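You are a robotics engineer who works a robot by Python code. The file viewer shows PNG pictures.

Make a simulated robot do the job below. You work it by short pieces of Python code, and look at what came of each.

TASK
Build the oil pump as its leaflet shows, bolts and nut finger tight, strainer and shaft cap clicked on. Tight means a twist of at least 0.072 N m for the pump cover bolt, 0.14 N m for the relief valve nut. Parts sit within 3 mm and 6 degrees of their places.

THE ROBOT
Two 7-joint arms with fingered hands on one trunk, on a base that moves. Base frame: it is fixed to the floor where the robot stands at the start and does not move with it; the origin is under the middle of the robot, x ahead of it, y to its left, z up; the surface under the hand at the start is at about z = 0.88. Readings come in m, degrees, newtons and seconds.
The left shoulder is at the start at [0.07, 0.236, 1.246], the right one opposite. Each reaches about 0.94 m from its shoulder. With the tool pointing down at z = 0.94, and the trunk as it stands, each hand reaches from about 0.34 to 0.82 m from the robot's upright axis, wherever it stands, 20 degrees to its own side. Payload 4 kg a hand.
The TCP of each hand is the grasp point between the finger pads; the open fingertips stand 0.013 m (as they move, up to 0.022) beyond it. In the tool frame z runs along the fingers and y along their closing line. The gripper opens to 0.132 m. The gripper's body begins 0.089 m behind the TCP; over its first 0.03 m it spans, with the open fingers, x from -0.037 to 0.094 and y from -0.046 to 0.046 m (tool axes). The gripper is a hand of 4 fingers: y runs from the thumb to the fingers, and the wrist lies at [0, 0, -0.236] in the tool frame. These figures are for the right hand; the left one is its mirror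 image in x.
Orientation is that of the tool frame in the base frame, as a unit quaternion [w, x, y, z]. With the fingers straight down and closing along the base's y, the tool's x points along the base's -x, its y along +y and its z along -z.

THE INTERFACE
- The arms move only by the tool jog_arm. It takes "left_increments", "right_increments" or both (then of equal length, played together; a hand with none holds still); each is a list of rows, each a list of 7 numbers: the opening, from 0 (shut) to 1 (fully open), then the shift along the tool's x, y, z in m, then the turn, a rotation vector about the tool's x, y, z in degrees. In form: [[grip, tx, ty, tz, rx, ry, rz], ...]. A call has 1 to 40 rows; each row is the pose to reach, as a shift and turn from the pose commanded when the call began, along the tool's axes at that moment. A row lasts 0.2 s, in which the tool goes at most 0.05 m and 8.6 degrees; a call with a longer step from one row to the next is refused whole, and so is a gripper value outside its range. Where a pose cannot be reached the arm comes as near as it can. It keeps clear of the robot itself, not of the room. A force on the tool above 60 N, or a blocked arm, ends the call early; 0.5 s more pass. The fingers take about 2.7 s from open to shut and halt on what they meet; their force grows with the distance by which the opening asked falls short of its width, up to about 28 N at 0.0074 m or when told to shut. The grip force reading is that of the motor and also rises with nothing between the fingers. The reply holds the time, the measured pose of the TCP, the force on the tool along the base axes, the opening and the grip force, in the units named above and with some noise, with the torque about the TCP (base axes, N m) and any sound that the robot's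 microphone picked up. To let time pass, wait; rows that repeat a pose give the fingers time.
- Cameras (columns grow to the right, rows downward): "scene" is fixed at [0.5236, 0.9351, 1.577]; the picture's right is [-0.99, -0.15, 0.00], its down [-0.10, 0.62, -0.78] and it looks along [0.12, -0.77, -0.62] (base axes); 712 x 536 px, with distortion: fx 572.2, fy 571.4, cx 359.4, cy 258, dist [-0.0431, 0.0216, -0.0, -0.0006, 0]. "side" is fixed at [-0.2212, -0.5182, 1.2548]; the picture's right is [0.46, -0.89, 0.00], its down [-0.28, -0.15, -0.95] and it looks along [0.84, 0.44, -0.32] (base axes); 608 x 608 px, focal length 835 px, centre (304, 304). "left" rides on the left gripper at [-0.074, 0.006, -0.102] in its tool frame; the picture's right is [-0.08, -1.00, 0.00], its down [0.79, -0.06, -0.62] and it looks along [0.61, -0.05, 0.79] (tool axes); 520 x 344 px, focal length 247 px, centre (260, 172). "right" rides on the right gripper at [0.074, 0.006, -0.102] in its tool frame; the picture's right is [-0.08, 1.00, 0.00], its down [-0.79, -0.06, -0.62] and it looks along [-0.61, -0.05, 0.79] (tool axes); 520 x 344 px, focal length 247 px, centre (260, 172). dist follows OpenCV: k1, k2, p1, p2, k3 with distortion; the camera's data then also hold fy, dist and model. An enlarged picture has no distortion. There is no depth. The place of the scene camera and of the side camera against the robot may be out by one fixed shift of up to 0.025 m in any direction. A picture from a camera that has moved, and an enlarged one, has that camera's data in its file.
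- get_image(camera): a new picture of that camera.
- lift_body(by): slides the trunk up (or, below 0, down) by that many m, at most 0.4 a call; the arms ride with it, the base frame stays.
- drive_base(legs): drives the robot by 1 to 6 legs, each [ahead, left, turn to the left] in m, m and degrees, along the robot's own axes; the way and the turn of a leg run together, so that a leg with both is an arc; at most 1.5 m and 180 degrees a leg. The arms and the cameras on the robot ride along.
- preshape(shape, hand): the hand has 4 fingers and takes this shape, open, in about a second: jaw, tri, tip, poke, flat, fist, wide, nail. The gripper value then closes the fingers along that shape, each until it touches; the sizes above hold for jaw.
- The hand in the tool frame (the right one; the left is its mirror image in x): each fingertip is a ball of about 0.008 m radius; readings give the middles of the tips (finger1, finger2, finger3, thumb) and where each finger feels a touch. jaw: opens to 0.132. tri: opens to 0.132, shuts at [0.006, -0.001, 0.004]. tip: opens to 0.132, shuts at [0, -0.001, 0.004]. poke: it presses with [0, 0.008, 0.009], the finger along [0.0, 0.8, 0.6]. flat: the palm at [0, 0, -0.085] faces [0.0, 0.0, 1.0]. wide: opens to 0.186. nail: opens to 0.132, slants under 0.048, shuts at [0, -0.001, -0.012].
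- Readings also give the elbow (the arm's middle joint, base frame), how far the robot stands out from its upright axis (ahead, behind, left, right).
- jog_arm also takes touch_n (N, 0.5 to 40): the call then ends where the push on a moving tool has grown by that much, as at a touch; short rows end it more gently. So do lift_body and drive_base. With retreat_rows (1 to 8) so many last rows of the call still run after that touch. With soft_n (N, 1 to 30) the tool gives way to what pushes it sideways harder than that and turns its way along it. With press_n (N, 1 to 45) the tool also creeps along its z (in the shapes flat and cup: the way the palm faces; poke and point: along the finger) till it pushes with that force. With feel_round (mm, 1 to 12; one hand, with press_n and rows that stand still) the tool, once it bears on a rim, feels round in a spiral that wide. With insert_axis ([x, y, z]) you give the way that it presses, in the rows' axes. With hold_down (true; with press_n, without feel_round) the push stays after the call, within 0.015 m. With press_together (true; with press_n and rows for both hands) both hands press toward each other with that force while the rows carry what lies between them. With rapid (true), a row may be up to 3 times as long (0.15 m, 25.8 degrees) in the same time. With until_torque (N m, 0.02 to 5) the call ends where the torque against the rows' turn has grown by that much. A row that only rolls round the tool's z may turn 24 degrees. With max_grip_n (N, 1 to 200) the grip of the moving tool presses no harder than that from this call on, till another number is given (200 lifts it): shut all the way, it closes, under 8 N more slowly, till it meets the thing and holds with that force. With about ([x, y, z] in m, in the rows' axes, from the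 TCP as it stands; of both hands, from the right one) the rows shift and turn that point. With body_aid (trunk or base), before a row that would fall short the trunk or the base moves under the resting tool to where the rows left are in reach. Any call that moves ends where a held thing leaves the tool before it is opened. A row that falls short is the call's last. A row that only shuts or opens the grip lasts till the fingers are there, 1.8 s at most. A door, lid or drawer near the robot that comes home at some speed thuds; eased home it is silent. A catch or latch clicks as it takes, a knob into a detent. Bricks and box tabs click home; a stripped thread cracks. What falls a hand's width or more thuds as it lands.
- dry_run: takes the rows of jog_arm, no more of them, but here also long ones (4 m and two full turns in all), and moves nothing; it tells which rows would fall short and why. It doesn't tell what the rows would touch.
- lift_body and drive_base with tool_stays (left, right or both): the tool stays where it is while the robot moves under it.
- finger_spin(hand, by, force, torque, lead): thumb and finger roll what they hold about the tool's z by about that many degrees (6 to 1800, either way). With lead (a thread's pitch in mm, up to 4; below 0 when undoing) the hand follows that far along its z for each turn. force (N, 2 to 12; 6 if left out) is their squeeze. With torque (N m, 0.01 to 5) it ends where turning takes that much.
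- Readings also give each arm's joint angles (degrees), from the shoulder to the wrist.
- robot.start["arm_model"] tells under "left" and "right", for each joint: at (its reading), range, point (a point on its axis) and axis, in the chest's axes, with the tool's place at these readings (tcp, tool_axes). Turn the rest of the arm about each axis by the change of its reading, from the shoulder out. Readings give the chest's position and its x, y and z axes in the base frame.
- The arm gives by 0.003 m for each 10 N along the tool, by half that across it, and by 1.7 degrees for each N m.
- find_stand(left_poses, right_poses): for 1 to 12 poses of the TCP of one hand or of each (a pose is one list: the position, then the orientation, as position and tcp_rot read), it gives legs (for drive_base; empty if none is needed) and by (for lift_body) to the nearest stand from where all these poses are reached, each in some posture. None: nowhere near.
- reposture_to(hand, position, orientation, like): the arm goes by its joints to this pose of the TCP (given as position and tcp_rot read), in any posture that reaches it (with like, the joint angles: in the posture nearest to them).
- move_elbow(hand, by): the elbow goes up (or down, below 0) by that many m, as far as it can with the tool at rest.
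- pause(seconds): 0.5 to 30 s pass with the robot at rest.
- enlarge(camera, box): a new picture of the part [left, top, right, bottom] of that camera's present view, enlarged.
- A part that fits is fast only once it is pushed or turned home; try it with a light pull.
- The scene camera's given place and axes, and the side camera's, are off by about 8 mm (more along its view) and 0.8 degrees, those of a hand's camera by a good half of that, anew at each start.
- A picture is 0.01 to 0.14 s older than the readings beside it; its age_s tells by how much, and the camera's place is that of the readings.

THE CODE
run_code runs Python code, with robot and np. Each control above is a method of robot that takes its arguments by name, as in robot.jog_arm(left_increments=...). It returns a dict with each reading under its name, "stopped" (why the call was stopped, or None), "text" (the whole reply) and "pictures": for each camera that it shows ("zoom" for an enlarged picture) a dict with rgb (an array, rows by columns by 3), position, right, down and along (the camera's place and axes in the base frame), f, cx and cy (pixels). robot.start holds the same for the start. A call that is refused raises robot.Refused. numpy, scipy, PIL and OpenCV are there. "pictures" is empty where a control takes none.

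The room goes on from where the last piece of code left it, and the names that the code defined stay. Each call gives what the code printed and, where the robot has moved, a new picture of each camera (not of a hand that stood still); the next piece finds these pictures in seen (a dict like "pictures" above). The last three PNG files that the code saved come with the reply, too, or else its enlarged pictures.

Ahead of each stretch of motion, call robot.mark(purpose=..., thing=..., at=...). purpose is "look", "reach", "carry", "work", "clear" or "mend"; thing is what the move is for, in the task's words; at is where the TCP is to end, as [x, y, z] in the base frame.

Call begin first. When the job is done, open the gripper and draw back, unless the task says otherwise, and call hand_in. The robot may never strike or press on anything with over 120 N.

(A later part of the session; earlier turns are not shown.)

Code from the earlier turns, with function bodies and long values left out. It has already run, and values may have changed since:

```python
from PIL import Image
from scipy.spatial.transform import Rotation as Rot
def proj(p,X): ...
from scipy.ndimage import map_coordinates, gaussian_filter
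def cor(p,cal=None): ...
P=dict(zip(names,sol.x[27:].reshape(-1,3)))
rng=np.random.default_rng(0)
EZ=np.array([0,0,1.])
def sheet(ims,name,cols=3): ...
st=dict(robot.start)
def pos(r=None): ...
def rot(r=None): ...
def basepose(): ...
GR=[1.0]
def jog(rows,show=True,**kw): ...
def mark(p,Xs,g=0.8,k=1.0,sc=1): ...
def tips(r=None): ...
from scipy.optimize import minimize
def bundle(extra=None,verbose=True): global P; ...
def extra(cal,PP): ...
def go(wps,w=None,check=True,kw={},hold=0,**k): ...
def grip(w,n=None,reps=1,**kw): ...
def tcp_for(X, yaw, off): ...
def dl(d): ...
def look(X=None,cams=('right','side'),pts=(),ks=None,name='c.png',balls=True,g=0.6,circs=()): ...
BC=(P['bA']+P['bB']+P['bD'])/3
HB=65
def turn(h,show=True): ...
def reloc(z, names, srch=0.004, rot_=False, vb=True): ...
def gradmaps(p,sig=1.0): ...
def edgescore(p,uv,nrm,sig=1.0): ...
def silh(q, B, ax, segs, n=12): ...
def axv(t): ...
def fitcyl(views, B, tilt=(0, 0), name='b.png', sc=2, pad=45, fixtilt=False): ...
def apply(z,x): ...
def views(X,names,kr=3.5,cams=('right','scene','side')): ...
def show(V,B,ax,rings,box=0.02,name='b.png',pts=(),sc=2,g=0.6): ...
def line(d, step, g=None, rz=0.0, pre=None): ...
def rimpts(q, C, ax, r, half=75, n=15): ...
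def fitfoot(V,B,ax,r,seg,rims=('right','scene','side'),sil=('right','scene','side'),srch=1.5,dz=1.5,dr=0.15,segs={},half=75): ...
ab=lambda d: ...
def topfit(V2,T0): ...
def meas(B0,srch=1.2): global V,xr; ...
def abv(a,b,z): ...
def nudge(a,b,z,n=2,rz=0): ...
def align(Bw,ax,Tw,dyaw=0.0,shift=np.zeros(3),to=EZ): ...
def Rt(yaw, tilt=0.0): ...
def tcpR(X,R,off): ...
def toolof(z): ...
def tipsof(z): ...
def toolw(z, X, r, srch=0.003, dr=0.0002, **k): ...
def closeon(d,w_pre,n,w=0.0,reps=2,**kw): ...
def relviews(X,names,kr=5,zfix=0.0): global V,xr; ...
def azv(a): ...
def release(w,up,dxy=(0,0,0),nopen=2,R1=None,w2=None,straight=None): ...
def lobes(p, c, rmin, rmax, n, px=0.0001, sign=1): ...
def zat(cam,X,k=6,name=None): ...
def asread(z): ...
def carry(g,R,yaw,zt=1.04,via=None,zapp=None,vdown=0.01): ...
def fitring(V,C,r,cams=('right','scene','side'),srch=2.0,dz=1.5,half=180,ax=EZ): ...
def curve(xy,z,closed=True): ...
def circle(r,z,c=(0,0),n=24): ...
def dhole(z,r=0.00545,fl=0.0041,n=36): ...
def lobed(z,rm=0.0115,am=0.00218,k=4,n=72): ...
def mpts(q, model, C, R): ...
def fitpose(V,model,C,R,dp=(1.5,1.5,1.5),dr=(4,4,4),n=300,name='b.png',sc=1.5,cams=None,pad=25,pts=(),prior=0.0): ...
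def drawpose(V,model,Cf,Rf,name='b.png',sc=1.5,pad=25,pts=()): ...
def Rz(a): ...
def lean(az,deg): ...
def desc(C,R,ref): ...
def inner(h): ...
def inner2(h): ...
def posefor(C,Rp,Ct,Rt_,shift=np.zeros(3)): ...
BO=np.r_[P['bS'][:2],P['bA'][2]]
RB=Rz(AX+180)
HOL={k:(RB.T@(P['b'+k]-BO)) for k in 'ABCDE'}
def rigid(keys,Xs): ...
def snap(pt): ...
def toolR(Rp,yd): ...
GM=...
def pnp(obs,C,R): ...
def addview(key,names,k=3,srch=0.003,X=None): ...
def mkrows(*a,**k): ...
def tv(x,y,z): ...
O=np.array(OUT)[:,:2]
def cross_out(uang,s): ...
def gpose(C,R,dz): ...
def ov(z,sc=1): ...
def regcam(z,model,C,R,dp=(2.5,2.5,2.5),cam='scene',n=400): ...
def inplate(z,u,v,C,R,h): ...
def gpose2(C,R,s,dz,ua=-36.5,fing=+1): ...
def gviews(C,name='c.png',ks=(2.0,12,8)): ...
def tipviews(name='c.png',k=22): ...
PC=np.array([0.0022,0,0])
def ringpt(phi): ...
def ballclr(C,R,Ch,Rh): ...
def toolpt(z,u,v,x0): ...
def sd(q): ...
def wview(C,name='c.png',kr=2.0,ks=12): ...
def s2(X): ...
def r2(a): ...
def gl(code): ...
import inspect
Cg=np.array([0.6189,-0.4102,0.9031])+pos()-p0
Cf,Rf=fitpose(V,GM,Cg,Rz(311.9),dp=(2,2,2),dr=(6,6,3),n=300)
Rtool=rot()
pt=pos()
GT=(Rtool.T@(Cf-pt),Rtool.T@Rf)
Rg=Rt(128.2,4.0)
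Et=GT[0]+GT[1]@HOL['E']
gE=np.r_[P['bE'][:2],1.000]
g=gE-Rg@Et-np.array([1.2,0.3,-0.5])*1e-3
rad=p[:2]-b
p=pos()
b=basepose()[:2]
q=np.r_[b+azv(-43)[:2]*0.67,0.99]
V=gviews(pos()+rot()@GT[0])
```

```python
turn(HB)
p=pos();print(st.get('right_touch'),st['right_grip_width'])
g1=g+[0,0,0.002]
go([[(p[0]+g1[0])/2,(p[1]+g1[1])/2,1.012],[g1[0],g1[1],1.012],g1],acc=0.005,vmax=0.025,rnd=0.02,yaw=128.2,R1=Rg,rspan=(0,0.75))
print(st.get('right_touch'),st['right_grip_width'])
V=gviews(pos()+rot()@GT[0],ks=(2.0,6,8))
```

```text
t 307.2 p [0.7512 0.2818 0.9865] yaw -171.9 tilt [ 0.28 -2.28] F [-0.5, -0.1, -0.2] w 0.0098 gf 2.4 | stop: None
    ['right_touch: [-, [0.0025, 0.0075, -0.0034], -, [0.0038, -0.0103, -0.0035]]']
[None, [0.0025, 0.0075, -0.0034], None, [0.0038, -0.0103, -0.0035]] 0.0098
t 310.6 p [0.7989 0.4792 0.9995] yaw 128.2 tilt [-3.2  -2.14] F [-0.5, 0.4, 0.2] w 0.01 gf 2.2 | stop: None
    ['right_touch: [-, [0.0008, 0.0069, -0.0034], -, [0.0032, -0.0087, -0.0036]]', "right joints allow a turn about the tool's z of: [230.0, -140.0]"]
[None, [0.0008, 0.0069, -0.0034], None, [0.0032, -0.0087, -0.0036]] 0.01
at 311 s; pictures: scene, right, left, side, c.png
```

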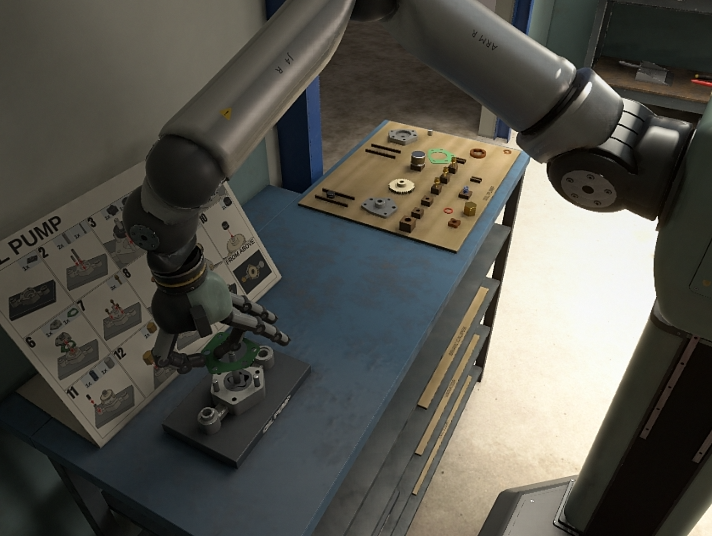

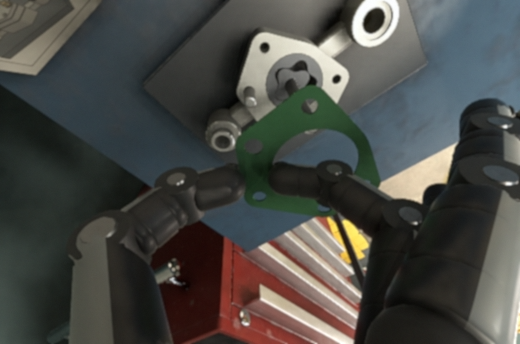

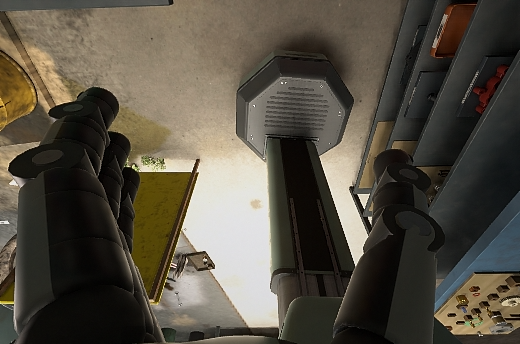

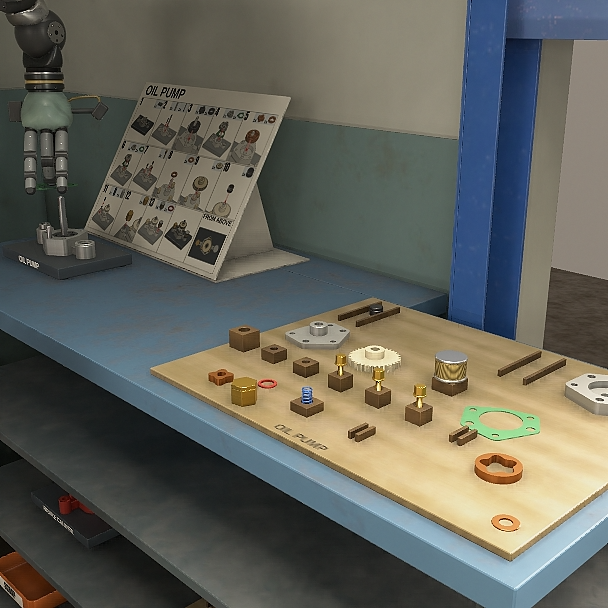

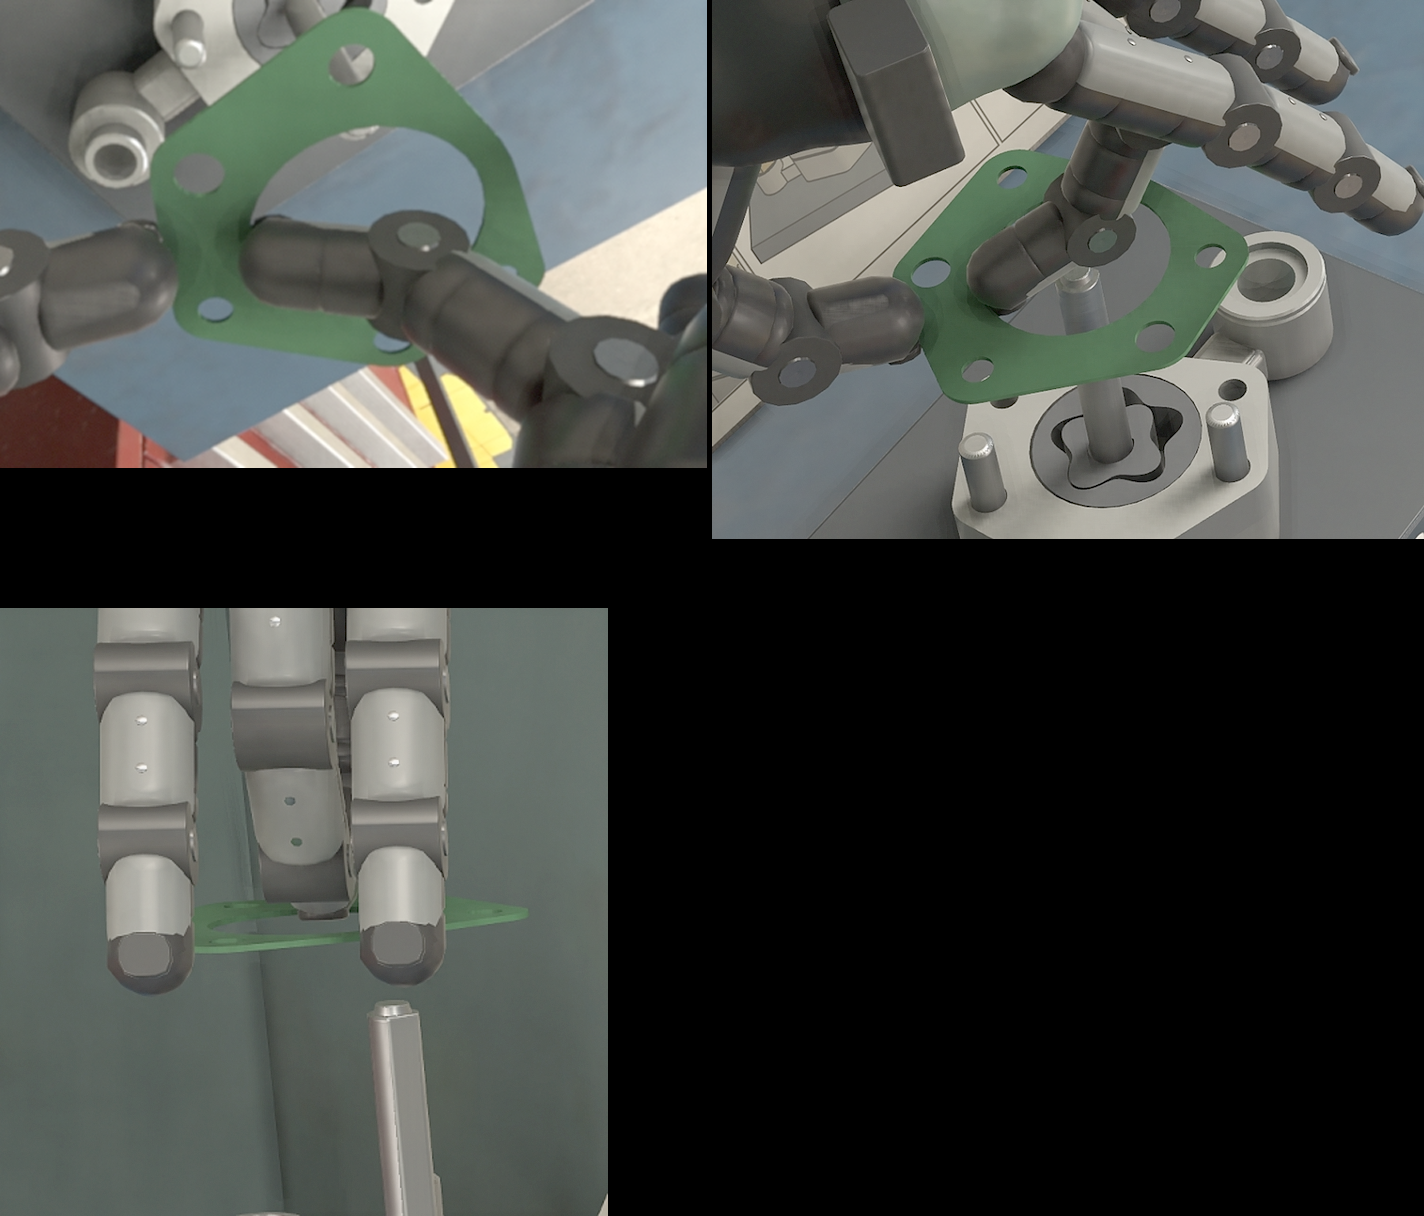

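```python
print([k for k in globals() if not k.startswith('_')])
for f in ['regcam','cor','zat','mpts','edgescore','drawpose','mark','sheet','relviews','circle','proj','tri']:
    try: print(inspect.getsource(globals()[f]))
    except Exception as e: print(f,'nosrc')
print(type(GM),[np.shape(x) for x in GM] if isinstance(GM,(list,tuple)) else np.shape(GM))
```

```text
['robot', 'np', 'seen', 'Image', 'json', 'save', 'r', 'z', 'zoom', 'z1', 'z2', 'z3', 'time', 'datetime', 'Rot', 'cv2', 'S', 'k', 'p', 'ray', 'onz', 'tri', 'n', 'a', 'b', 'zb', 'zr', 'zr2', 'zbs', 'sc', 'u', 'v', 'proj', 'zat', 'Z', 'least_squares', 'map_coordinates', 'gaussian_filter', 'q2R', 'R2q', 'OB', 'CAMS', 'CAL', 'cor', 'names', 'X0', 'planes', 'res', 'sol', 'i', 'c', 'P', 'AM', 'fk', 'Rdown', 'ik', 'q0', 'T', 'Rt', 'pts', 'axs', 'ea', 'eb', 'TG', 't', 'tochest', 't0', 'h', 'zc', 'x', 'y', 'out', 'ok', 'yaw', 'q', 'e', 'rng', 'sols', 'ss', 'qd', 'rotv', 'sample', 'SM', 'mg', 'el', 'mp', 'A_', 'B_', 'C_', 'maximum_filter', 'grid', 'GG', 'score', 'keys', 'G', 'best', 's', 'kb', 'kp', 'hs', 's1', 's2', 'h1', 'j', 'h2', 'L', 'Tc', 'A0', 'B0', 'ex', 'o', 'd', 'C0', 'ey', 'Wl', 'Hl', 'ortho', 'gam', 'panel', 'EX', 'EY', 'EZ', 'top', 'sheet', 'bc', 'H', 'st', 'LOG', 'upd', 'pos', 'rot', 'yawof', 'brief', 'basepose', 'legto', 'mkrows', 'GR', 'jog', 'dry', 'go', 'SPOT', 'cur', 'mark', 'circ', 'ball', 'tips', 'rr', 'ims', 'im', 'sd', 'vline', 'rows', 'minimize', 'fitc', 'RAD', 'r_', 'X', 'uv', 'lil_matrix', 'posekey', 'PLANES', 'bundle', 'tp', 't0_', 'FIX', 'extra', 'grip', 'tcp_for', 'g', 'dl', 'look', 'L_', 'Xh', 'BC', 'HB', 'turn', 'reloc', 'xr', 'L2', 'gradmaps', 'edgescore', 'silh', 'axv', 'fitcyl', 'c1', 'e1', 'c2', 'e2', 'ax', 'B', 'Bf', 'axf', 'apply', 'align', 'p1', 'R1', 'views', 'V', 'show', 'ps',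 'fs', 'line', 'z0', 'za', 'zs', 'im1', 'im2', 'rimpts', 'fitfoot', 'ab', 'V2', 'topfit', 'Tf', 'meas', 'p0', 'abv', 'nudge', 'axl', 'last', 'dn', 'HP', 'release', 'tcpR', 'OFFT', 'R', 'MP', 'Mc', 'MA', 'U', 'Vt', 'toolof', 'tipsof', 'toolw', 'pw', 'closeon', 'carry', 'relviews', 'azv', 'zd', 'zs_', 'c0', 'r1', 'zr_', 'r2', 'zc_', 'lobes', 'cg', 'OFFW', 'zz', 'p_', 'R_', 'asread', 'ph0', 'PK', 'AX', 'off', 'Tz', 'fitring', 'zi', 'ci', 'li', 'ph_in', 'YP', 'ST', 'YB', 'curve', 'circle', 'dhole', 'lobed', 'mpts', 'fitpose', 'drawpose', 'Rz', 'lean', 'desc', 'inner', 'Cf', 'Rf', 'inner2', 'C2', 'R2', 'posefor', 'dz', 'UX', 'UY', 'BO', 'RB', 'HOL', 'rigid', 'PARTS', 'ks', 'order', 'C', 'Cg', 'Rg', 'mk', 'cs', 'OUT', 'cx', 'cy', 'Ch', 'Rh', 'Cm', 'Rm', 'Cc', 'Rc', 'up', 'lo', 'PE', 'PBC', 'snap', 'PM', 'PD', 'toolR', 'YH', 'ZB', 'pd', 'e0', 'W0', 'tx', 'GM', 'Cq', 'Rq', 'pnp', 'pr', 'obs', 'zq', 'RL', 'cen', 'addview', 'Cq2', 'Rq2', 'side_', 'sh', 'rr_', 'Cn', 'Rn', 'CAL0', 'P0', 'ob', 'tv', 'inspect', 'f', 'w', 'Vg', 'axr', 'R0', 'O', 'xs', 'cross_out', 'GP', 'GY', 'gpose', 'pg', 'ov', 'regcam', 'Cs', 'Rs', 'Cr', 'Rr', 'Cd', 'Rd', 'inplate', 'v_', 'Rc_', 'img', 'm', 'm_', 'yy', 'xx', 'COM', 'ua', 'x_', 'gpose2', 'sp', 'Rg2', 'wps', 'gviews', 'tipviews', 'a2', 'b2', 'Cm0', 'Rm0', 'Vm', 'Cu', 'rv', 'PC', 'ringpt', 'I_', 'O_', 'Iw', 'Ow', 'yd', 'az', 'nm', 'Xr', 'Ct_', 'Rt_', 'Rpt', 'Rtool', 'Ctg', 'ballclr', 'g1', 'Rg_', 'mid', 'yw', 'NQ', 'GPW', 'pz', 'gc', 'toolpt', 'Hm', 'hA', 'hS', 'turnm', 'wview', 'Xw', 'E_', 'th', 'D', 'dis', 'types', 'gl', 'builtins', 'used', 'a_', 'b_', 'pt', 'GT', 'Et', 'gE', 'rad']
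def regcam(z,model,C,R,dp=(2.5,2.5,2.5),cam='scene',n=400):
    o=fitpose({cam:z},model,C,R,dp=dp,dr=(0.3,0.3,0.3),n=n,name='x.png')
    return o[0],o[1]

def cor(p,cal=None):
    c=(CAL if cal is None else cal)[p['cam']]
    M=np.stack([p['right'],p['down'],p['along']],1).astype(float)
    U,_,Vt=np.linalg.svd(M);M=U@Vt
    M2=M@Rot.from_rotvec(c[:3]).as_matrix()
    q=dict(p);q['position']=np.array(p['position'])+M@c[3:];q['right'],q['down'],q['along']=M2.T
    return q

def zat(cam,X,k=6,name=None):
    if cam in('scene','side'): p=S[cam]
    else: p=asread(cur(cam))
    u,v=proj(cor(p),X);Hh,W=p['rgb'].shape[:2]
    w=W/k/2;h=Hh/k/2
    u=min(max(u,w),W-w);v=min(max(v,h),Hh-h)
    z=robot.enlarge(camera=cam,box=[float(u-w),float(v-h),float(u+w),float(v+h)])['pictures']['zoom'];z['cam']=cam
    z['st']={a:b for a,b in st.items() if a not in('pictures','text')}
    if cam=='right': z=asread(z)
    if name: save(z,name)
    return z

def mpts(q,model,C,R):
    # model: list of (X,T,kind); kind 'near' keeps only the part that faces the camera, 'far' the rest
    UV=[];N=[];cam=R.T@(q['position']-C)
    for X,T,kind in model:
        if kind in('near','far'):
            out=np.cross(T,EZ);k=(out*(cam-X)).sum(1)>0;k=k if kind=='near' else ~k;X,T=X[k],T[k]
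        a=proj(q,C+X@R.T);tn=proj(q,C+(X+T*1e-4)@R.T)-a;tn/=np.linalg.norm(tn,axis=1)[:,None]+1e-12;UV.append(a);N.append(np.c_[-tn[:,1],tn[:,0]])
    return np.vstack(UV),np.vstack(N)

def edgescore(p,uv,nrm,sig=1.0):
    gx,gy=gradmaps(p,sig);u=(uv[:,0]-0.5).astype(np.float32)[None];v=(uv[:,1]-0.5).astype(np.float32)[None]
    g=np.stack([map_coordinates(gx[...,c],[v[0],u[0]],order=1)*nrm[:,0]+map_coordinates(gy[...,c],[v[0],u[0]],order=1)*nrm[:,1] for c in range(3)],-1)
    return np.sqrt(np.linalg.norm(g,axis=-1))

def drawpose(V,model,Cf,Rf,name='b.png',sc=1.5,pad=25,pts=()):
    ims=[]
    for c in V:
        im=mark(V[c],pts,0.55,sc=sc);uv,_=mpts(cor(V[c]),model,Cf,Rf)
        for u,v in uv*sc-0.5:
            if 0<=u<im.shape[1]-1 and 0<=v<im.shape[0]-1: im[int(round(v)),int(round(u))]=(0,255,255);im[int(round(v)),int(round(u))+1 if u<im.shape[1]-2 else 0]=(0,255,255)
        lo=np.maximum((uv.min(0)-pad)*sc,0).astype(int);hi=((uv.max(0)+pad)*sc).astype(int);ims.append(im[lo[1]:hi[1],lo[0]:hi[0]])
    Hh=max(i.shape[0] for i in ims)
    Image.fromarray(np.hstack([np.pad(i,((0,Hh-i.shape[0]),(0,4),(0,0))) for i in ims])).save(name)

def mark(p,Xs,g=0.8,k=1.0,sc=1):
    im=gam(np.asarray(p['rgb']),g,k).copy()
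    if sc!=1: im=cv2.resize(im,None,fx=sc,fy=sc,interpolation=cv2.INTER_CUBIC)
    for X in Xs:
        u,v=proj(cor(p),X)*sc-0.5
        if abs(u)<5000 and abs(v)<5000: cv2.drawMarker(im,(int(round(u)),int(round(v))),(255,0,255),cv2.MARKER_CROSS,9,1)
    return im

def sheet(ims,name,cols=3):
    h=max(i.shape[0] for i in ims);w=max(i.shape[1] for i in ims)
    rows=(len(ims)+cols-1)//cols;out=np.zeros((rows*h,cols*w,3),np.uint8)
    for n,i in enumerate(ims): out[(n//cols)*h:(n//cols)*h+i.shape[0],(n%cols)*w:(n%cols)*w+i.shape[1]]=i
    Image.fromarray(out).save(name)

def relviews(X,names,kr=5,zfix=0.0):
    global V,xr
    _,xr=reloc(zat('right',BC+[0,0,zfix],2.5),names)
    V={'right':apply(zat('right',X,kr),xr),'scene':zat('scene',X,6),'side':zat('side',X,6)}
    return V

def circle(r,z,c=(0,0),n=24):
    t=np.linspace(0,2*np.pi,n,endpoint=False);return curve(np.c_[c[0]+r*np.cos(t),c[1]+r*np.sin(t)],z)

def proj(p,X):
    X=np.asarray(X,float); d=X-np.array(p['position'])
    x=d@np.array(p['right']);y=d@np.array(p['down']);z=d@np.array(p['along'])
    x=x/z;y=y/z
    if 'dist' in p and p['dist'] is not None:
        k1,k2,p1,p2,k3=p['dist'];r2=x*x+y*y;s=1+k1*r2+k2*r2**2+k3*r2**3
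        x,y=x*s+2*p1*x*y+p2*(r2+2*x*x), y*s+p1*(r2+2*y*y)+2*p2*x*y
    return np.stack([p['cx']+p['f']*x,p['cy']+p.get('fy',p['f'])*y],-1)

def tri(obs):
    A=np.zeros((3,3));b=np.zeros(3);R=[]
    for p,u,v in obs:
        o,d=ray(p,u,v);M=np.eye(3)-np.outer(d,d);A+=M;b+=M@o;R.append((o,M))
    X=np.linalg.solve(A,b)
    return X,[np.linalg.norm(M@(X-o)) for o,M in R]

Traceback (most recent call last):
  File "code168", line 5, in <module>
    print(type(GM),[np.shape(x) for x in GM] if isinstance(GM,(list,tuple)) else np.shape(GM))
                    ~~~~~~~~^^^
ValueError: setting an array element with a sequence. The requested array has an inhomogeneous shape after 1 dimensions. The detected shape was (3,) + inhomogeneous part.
at 311 s; pictures: none, as the robot has not moved
```

```python
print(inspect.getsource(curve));print(BO,BC,O.shape,[ (m[0].shape,m[2],m[0][0].round(4)) for m in GM])
def vsil(camp,C,R,c,r,z0,z1,n=10):
    # silhouette lines of an upright cylinder (part frame) seen from camp
    cp=R.T@(camp-C);d=cp[:2]-np.array(c[:2]);d/=np.linalg.norm(d);nn=np.array([-d[1],d[0]]);out=[]
    for s_ in(1,-1):
        X=np.c_[np.tile(np.array(c[:2])+s_*r*nn,(n,1)),np.linspace(z0,z1,n)];out.append((X,np.tile(EZ,(n,1)).astype(float),'all'))
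    return out
def bodymodel(z,ztop=0.0,shaft=True,face=True):
    camp=cor(z)['position'];m=[]
    if face: m+=[(X+[0,0,ztop-X[0,2]],T,k) for X,T,k in GM[:1]]+[circle(0.0034,ztop,HOL[k][:2],12) for k in 'ABD']
    if shaft: m+=vsil(camp,BO,RB,(0,0),0.005,ztop+0.006,0.058,16)
    if ztop<0.015:
        for k in 'CE': m+=vsil(camp,BO,RB,HOL[k],0.0039,ztop+0.003,0.018,8)+[circle(0.003,0.0198,HOL[k][:2],10)]
    return m
def shiftcam(z,d):
    q=dict(z);q['position']=np.array(z['position'])+d;return q
def regbody(cam,k,ztop=0.0,Xc=None,name=None,**kw):
    z=zat(cam,BO+[0,0,0.02] if Xc is None else Xc,k)
    m=bodymodel(z,ztop,**kw);q=cor(z);al=BO-q['position'];al/=np.linalg.norm(al);u=np.cross(al,EZ);u/=np.linalg.norm(u);v=np.cross(al,u)
    f=lambda x,sig:-edgescore(z,*mpts(q,m,BO+(x[0]*u+x[1]*v)*1e-3,RB),sig).mean()
    c=min(([i,j] for i in np.arange(-3,3.1,0.5) for j in np.arange(-3,3.1,0.5)),key=lambda x:f(x,1.5))
    o=minimize(f,c,args=(1.0,),method='Nelder-Mead',options=dict(initial_simplex=np.array(c)+np.array([[0,0],[.3,0],[0,.3]]),xatol=0.01))
    d=(o.x[0]*u+o.x[1]*v)*1e-3
    print(cam,'body seen off by',o.x.round(2),(d*1e3).round(1))
    return -d,z,m
DS={};ims=[]
for cam,k in(('right',2.5),('scene',6),('side',8)):
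    d,z,m=regbody(cam,k);DS[cam]=d
    drawpose({cam:shiftcam(z,d)},m,BO,RB,'x.png',1.3);ims.append(np.array(Image.open('x.png')))
sheet(ims,'x.png',3)
```

```text
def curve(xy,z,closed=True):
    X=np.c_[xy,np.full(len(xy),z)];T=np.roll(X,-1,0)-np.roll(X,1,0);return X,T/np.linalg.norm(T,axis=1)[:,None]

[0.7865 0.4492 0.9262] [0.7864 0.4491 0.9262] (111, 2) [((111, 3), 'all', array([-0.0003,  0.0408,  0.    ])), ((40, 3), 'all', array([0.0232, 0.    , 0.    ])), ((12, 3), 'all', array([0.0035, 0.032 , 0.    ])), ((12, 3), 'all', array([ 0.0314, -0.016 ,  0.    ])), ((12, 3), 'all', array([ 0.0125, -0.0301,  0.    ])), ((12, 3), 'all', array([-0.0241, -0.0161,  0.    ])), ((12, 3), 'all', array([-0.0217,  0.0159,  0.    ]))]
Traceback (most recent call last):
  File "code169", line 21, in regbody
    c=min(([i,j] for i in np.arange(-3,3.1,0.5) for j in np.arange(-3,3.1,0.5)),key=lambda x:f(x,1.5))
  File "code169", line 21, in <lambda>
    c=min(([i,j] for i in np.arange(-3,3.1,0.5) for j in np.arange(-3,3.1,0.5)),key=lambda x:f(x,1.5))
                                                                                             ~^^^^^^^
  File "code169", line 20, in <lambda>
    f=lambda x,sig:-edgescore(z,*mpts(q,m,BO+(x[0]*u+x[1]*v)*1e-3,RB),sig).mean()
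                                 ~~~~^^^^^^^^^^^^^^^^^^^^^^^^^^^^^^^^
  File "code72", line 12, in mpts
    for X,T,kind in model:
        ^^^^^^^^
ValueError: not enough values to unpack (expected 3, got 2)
at 311 s; pictures: 869_zoom.png
```

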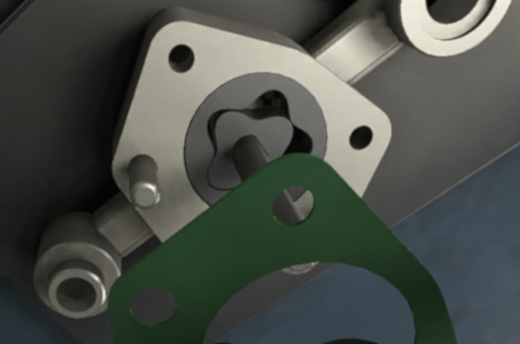

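```python
def cA(*a,**k): return circle(*a,**k)+('all',)
def bodymodel(z,ztop=0.0,shaft=True,face=True):
    camp=cor(z)['position'];m=[]
    if face: m+=[(X+[0,0,ztop-X[0,2]],T,k) for X,T,k in GM[:1]]+[cA(0.0034,ztop,HOL[k][:2],12) for k in 'ABD']
    if shaft: m+=vsil(camp,BO,RB,(0,0),0.005,ztop+0.006,0.058,16)
    if ztop<0.015:
        for k in 'CE': m+=vsil(camp,BO,RB,HOL[k],0.0039,ztop+0.003,0.018,8)+[cA(0.003,0.0198,HOL[k][:2],10)]
    return m
DS={};ims=[]
for cam,k in(('right',2.5),('scene',6),('side',8)):
    d,z,m=regbody(cam,k);DS[cam]=d
    drawpose({cam:shiftcam(z,d)},m,BO,RB,'x.png',1.6);ims.append(np.array(Image.open('x.png')))
sheet(ims,'x.png',3)
```

```text
right body seen off by [ 0.72 -2.24] [-1.6  1.6  0.8]
scene body seen off by [0.12 0.16] [-0.2  0.1 -0.1]
side body seen off by [-0.05 -0.  ] [-0.  0.  0.]
at 311 s; pictures: none, as the robot has not moved
```

View x.png

```text
The path x.png is not an absolute path, it should start with `/`. Maybe you meant /x.png?
```

```python
def gfit(C0,R0,ks=(2.0,6,8),DS_=None,dp=(1.5,1.5,1.5),dr=(3,3,2),model=None,cams=None,n=200):
    D_=DS if DS_ is None else DS_
    Vv={c:shiftcam(zat(c,C0,k),D_[c]) for c,k in zip(('right','scene','side'),ks)}
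    C1,R1_=fitpose(Vv,GM if model is None else model,C0,R0,dp=dp,dr=dr,n=n,cams=cams,sc=1.4)
    return C1,R1_,Vv
def rel(C1,R1_):
    # where the uprights pierce the plate, in the plate's frame (mm)
    nrm=R1_[:,2];out={}
    for k,pk,hk in(('S','bS',PC),('E','bE',HOL['E']),('C','bC',HOL['C'])):
        X=np.array(P[pk],float);X[2]=C1[2]-((X[:2]-C1[:2])@nrm[:2])/nrm[2]
        d=X-(C1+R1_@hk);out[k]=d
        print(k,'upright minus hole: tool',(rot().T@d*1e3).round(2)[:2],'dist %.2f'%(np.linalg.norm(d)*1e3),'plate z there %.4f'%X[2])
    return out
C0=pos()+rot()@GT[0];R0=rot()@GT[1]
Cf,Rf,Vv=gfit(C0,R0);desc(Cf,Rf,C0);o_=rel(Cf,Rf)
print('in tool',(rot().T@(Cf-pos())*1e3).round(2), Rot.from_matrix(rot().T@Rf).as_euler('zyx',degrees=True).round(1))
```

```text
at [ 2.06 -1.23 -1.74] lean 3.9 toward 50 turn 221.8
S upright minus hole: tool [13.13  1.78] dist 13.25 plate z there 1.0051
E upright minus hole: tool [-1.71  0.38] dist 1.76 plate z there 1.0030
C upright minus hole: tool [21.96 17.13] dist 27.85 plate z there 1.0064
in tool [ 2.6  24.64 -3.51] [ -86.4   -1.1 -180. ]
at 311 s; pictures: b.png
```

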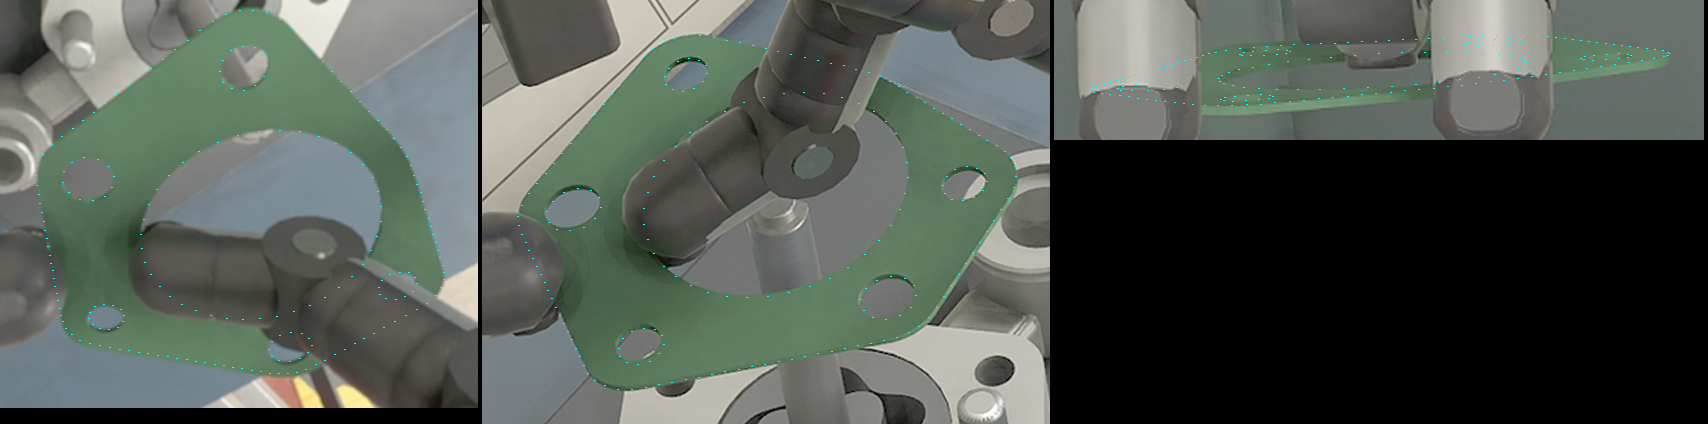

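```python
import os;print(os.getcwd())
Image.open('x.png').save('y.png')
Cf2,Rf2,Vv=gfit(C0+np.array([1.2,0.3,-0.5])*1e-3,R0,ks=(2,8,10),cams=['scene','side'],dr=(1.5,1.5,1));desc(Cf2,Rf2,C0);o_=rel(Cf2,Rf2)
print('in tool',(rot().T@(Cf2-pos())*1e3).round(2), Rot.from_matrix(rot().T@Rf2).as_euler('zyx',degrees=True).round(1))
zd=zat('side',np.r_[P['bS'][:2],1.0]-tv(8,0,0),16);Image.fromarray(mark(zd,[np.r_[P['bS'][:2],z] for z in (0.98,0.989,1.0,1.01,1.02)],0.7,1,1.5)).save('z.png')
```

```text
/workdir/runs/start0
at [ 2.36 -1.4  -2.02] lean 4.4 toward 55 turn 221.5
S upright minus hole: tool [12.8   1.81] dist 12.94 plate z there 1.0049
E upright minus hole: tool [-2.21  0.31] dist 2.23 plate z there 1.0027
C upright minus hole: tool [21.67 17.33] dist 27.76 plate z there 1.0062
in tool [ 2.94 24.6  -3.24] [-86.7  -1.5 179.6]
at 311 s; pictures: z.png
```

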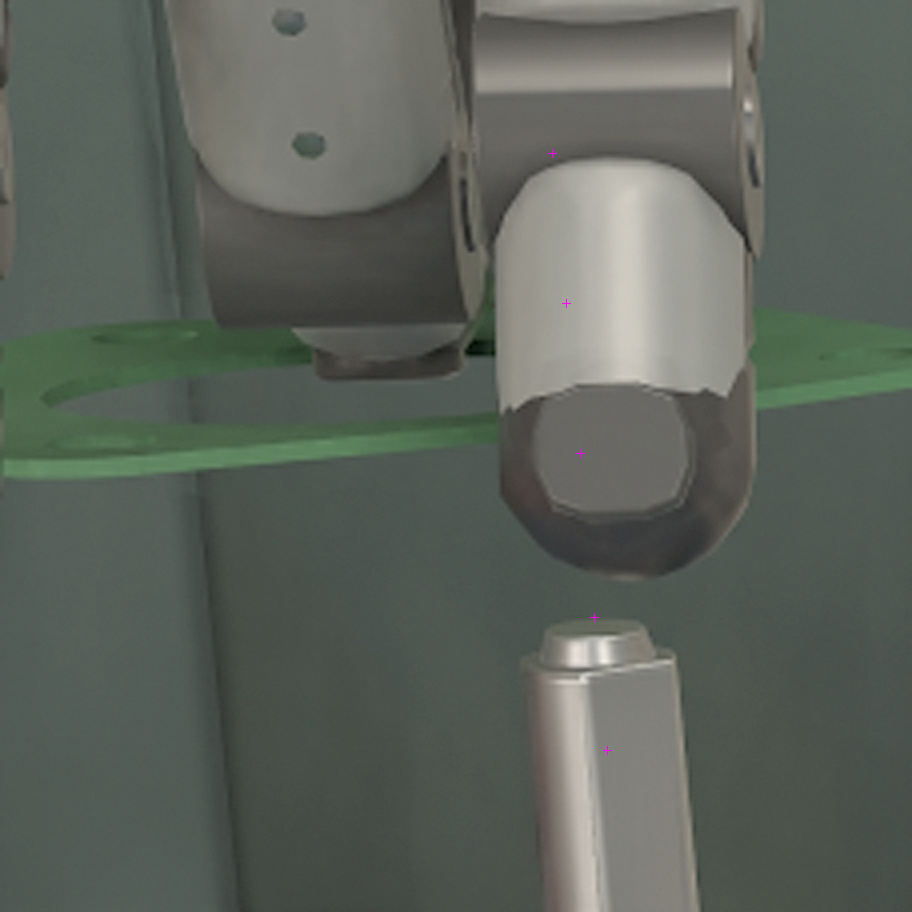

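```python
p0=pos()
dxy=tv(-1.8,0.35,0);dxy[2]=0
robot.mark(purpose='carry',thing='gasket',at=[float(v) for v in p0+dxy+[0,0,-0.03]])
rows=[[GR[0]]+dl(dxy*f+[0,0,-z*1e-3])+[0,0,0] for f,z in ((0.5,2),(1,5),(1,8),(1,11),(1,14),(1,17),(1,20),(1,23),(1,26),(1,29),(1,30))]
r=jog(rows,touch_n=2)
print(st.get('right_touch'),st['right_grip_width'])
C0=Cf2+pos()-p0
Cf2,Rf2,Vv=gfit(C0,Rf2,ks=(2,8,10),cams=['scene','side'],dr=(1.5,1.5,1));desc(Cf2,Rf2,C0);o_=rel(Cf2,Rf2)
V=gviews(Cf2,ks=(2.2,8,10))
```

```text
t 313.0 p [0.7963 0.4788 0.9687] yaw 128.3 tilt [-3.   -2.24] F [-0.1, 0.0, 0.2] w 0.01 gf 1.6 | stop: None
    ['right_touch: [-, [0.0018, 0.0068, -0.0024], -, [0.0034, -0.0093, -0.0034]]', "right joints allow a turn about the tool's z of: [230.0, -150.0]"]
[None, [0.0018, 0.0068, -0.0024], None, [0.0034, -0.0093, -0.0034]] 0.01
at [ 0.89 -0.42 -0.82] lean 4.6 toward 57 turn 221.5
S upright minus hole: tool [13.12 -0.32] dist 13.13 plate z there 0.9732
E upright minus hole: tool [-1.9  -1.86] dist 2.66 plate z there 0.9709
C upright minus hole: tool [21.97 15.23] dist 26.74 plate z there 0.9745
at 313 s; pictures: scene, right, side, b.png, c.png
```

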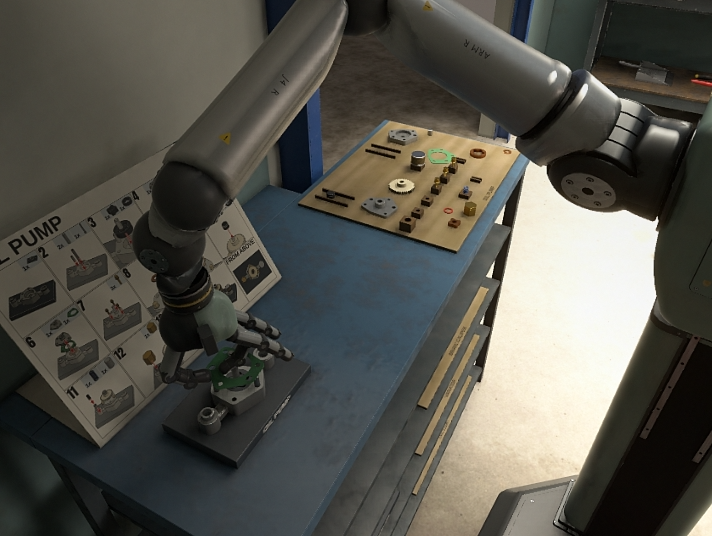

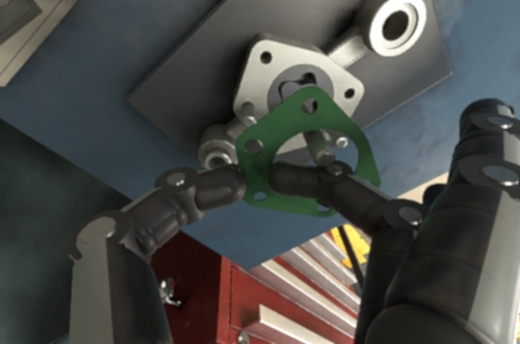

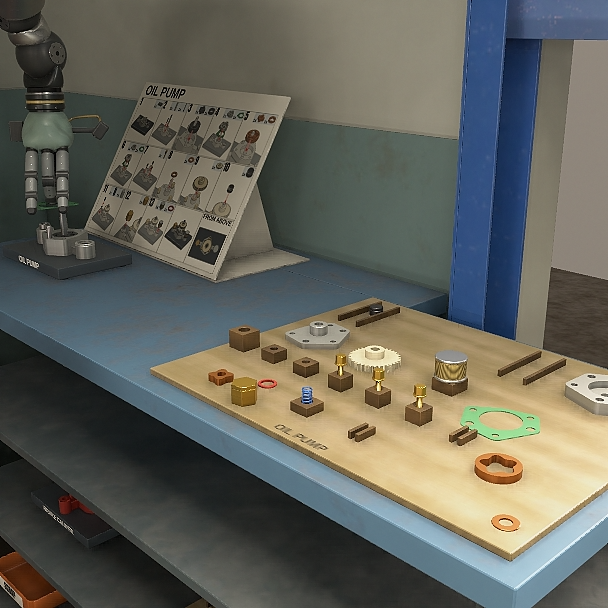

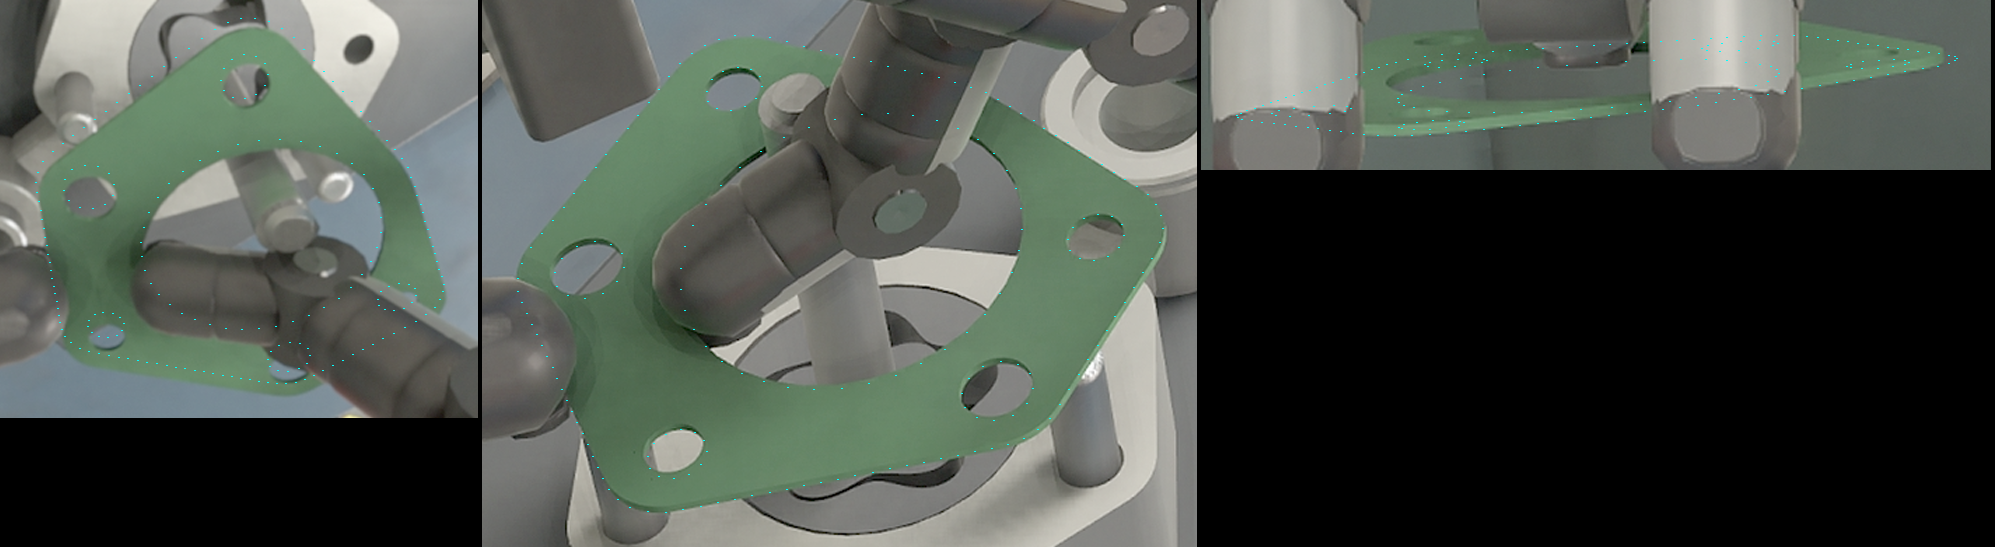

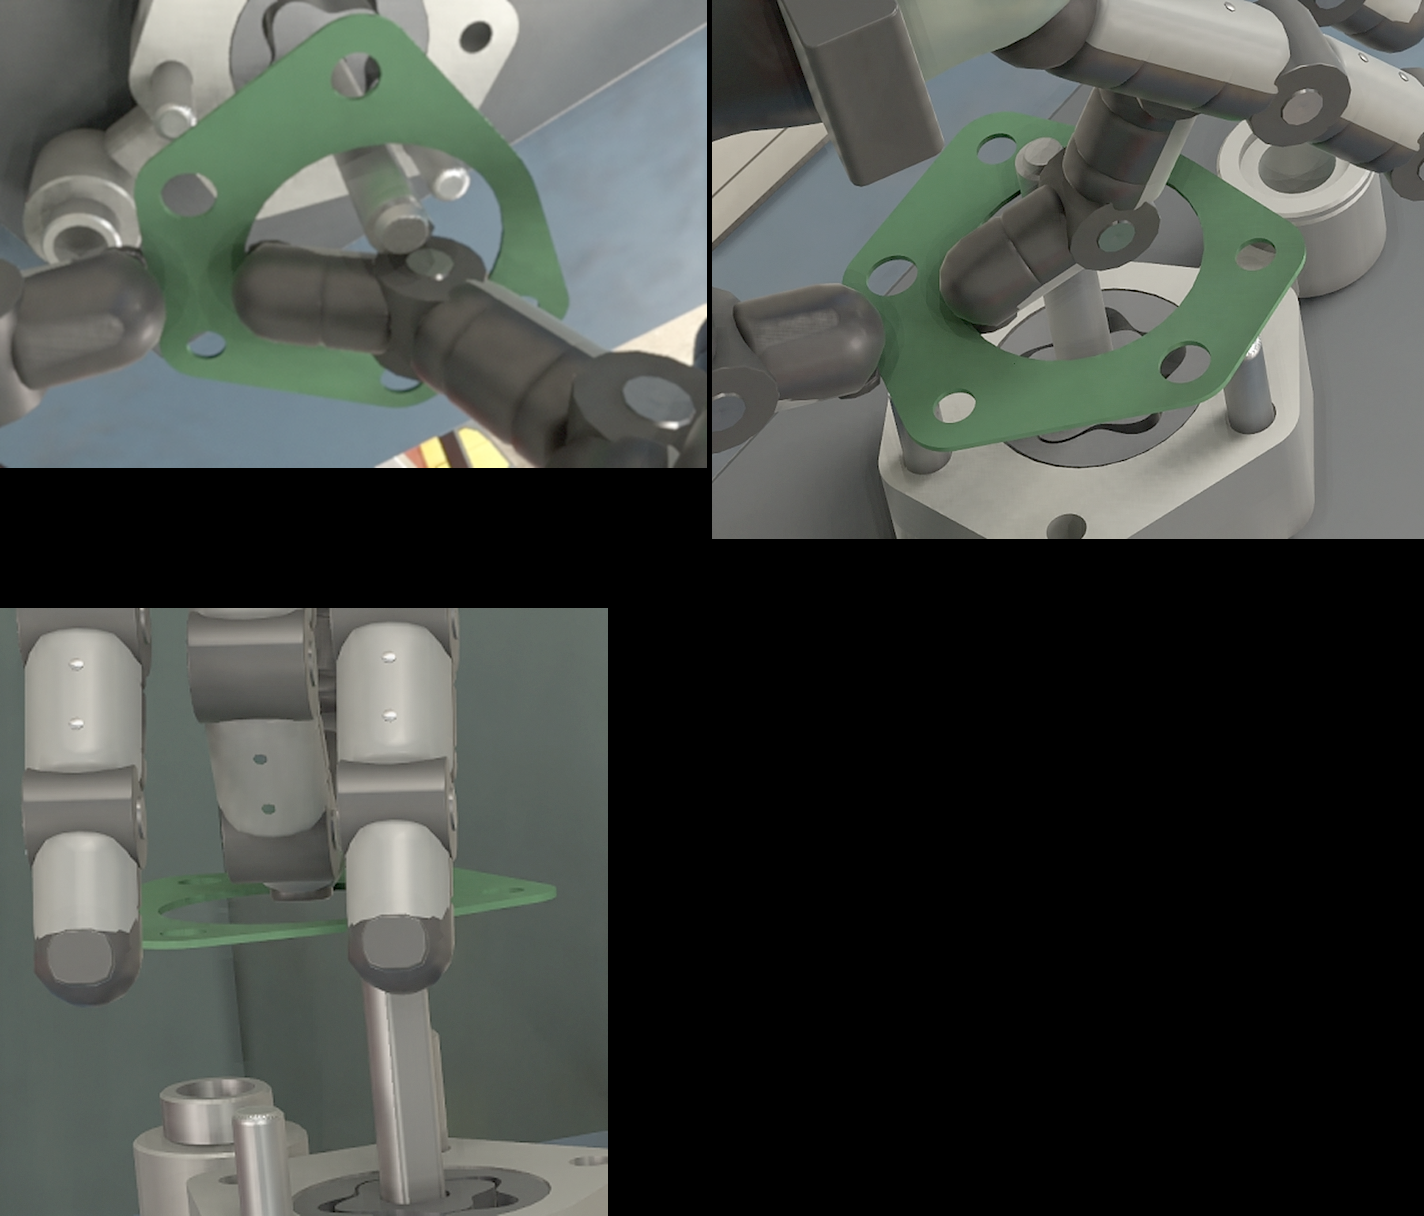

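```python
def greenmap(z,sig):
    key='_g%.1f'%sig
    if key not in z:
        a=np.asarray(z['rgb']).astype(np.float32);g_=(a[...,1]-0.5*(a[...,0]+a[...,2]))/(a.sum(-1)/3+25)
        g_=np.clip(g_/np.percentile(g_,97),0,1);g_=gaussian_filter(g_,sig);z[key]=(np.gradient(g_,axis=1),np.gradient(g_,axis=0))
    return z[key]
def gsil(q,C,R,th=0.0015):
    cam=R.T@(q['position']-C);UV=[];N=[]
    for i,(X,T,_) in enumerate(GM):
        out=np.cross(T,EZ);cen=X.mean(0)
        if ((X-cen)*out).sum()<0: out=-out
        if i>0: out=-out           # out of the material
        face=(out*(cam-X)).sum(1)>0;X=X.copy();X[face,2]-=th
        a=proj(q,C+X@R.T);tn=proj(q,C+(X+T*1e-4)@R.T)-a;tn/=np.linalg.norm(tn,axis=1)[:,None]+1e-12;n_=np.c_[-tn[:,1],tn[:,0]]
        o_=proj(q,C+(X+out*1e-4)@R.T)-a;n_*=np.sign((n_*o_).sum(1))[:,None];UV.append(a);N.append(n_)
    return np.vstack(UV),np.vstack(N)
def gfit2(C,R,ks=(2,8,10),cams=('scene','side'),dp=(2,2,2),dr=(2,2,1.5),n=250,Vv=None,name='b.png',sc=1.4,D_=None):
    D_=DS if D_ is None else D_
    Vv=Vv or {c:shiftcam(zat(c,C,k),D_[c]) for c,k in zip(('right','scene','side'),ks)}
    Q={c:cor(Vv[c]) for c in Vv};s=np.r_[dp,dr].astype(float)
    def pose(x): x=x*s;return C+x[:3]*1e-3,Rot.from_rotvec(np.radians(x[3:])).as_matrix()@R
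    def f(x,sig):
        Cx,Rx=pose(x);t=0
        for c in cams:
            uv,nn=gsil(Q[c],Cx,Rx);gx,gy=greenmap(Vv[c],sig);co=[uv[:,1]-0.5,uv[:,0]-0.5]
            t+=(map_coordinates(gx,co,order=1)*nn[:,0]+map_coordinates(gy,co,order=1)*nn[:,1]).mean()*sig
        return t
    cand=[np.zeros(6)]+list(rng.uniform(-1,1,(n,6)));cand.sort(key=lambda x:f(x,4.0));res=[]
    for x in cand[:3]:
        for sig,h in((4.0,0.3),(1.5,0.12)):
            o=minimize(f,x,args=(sig,),method='Nelder-Mead',options=dict(initial_simplex=x+np.vstack([np.zeros(6),h*np.eye(6)]),xatol=0.005,fatol=1e-5,maxfev=450));x=o.x
        res.append(o)
    o=min(res,key=lambda o:o.fun);Cf_,Rf_=pose(o.x);ims=[]
    for c in Vv:
        im=mark(Vv[c],[],0.6,sc=sc);uv,_=gsil(Q[c],Cf_,Rf_)
        for u,v in uv*sc-0.5:
            if 0<=u<im.shape[1]-2 and 0<=v<im.shape[0]-1: im[int(round(v)),int(round(u)):int(round(u))+2]=(255,0,255)
        lo=np.maximum((uv.min(0)-30)*sc,0).astype(int);hi=((uv.max(0)+30)*sc).astype(int);ims.append(im[lo[1]:hi[1],lo[0]:hi[0]])
    if name: sheet(ims,name,2)
    return Cf_,Rf_,Vv
Cf2,Rf2,Vv=gfit2(C0,rot()@GT[1]);desc(Cf2,Rf2,C0);o_=rel(Cf2,Rf2)
print('in tool',(rot().T@(Cf2-pos())*1e3).round(2), Rot.from_matrix(rot().T@Rf2).as_euler('zyx',degrees=True).round(1))
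```

```text
at [-0.03  0.46  1.02] lean 3.2 toward 45 turn 221.5
S upright minus hole: tool [14.38 -0.11] dist 14.38 plate z there 0.9748
E upright minus hole: tool [-0.64 -1.6 ] dist 1.73 plate z there 0.9731
C upright minus hole: tool [23.23 15.42] dist 27.88 plate z there 0.9759
in tool [ 2.63 24.3  -4.31] [ -86.8   -0.5 -179.4]
at 313 s; pictures: b.png
```

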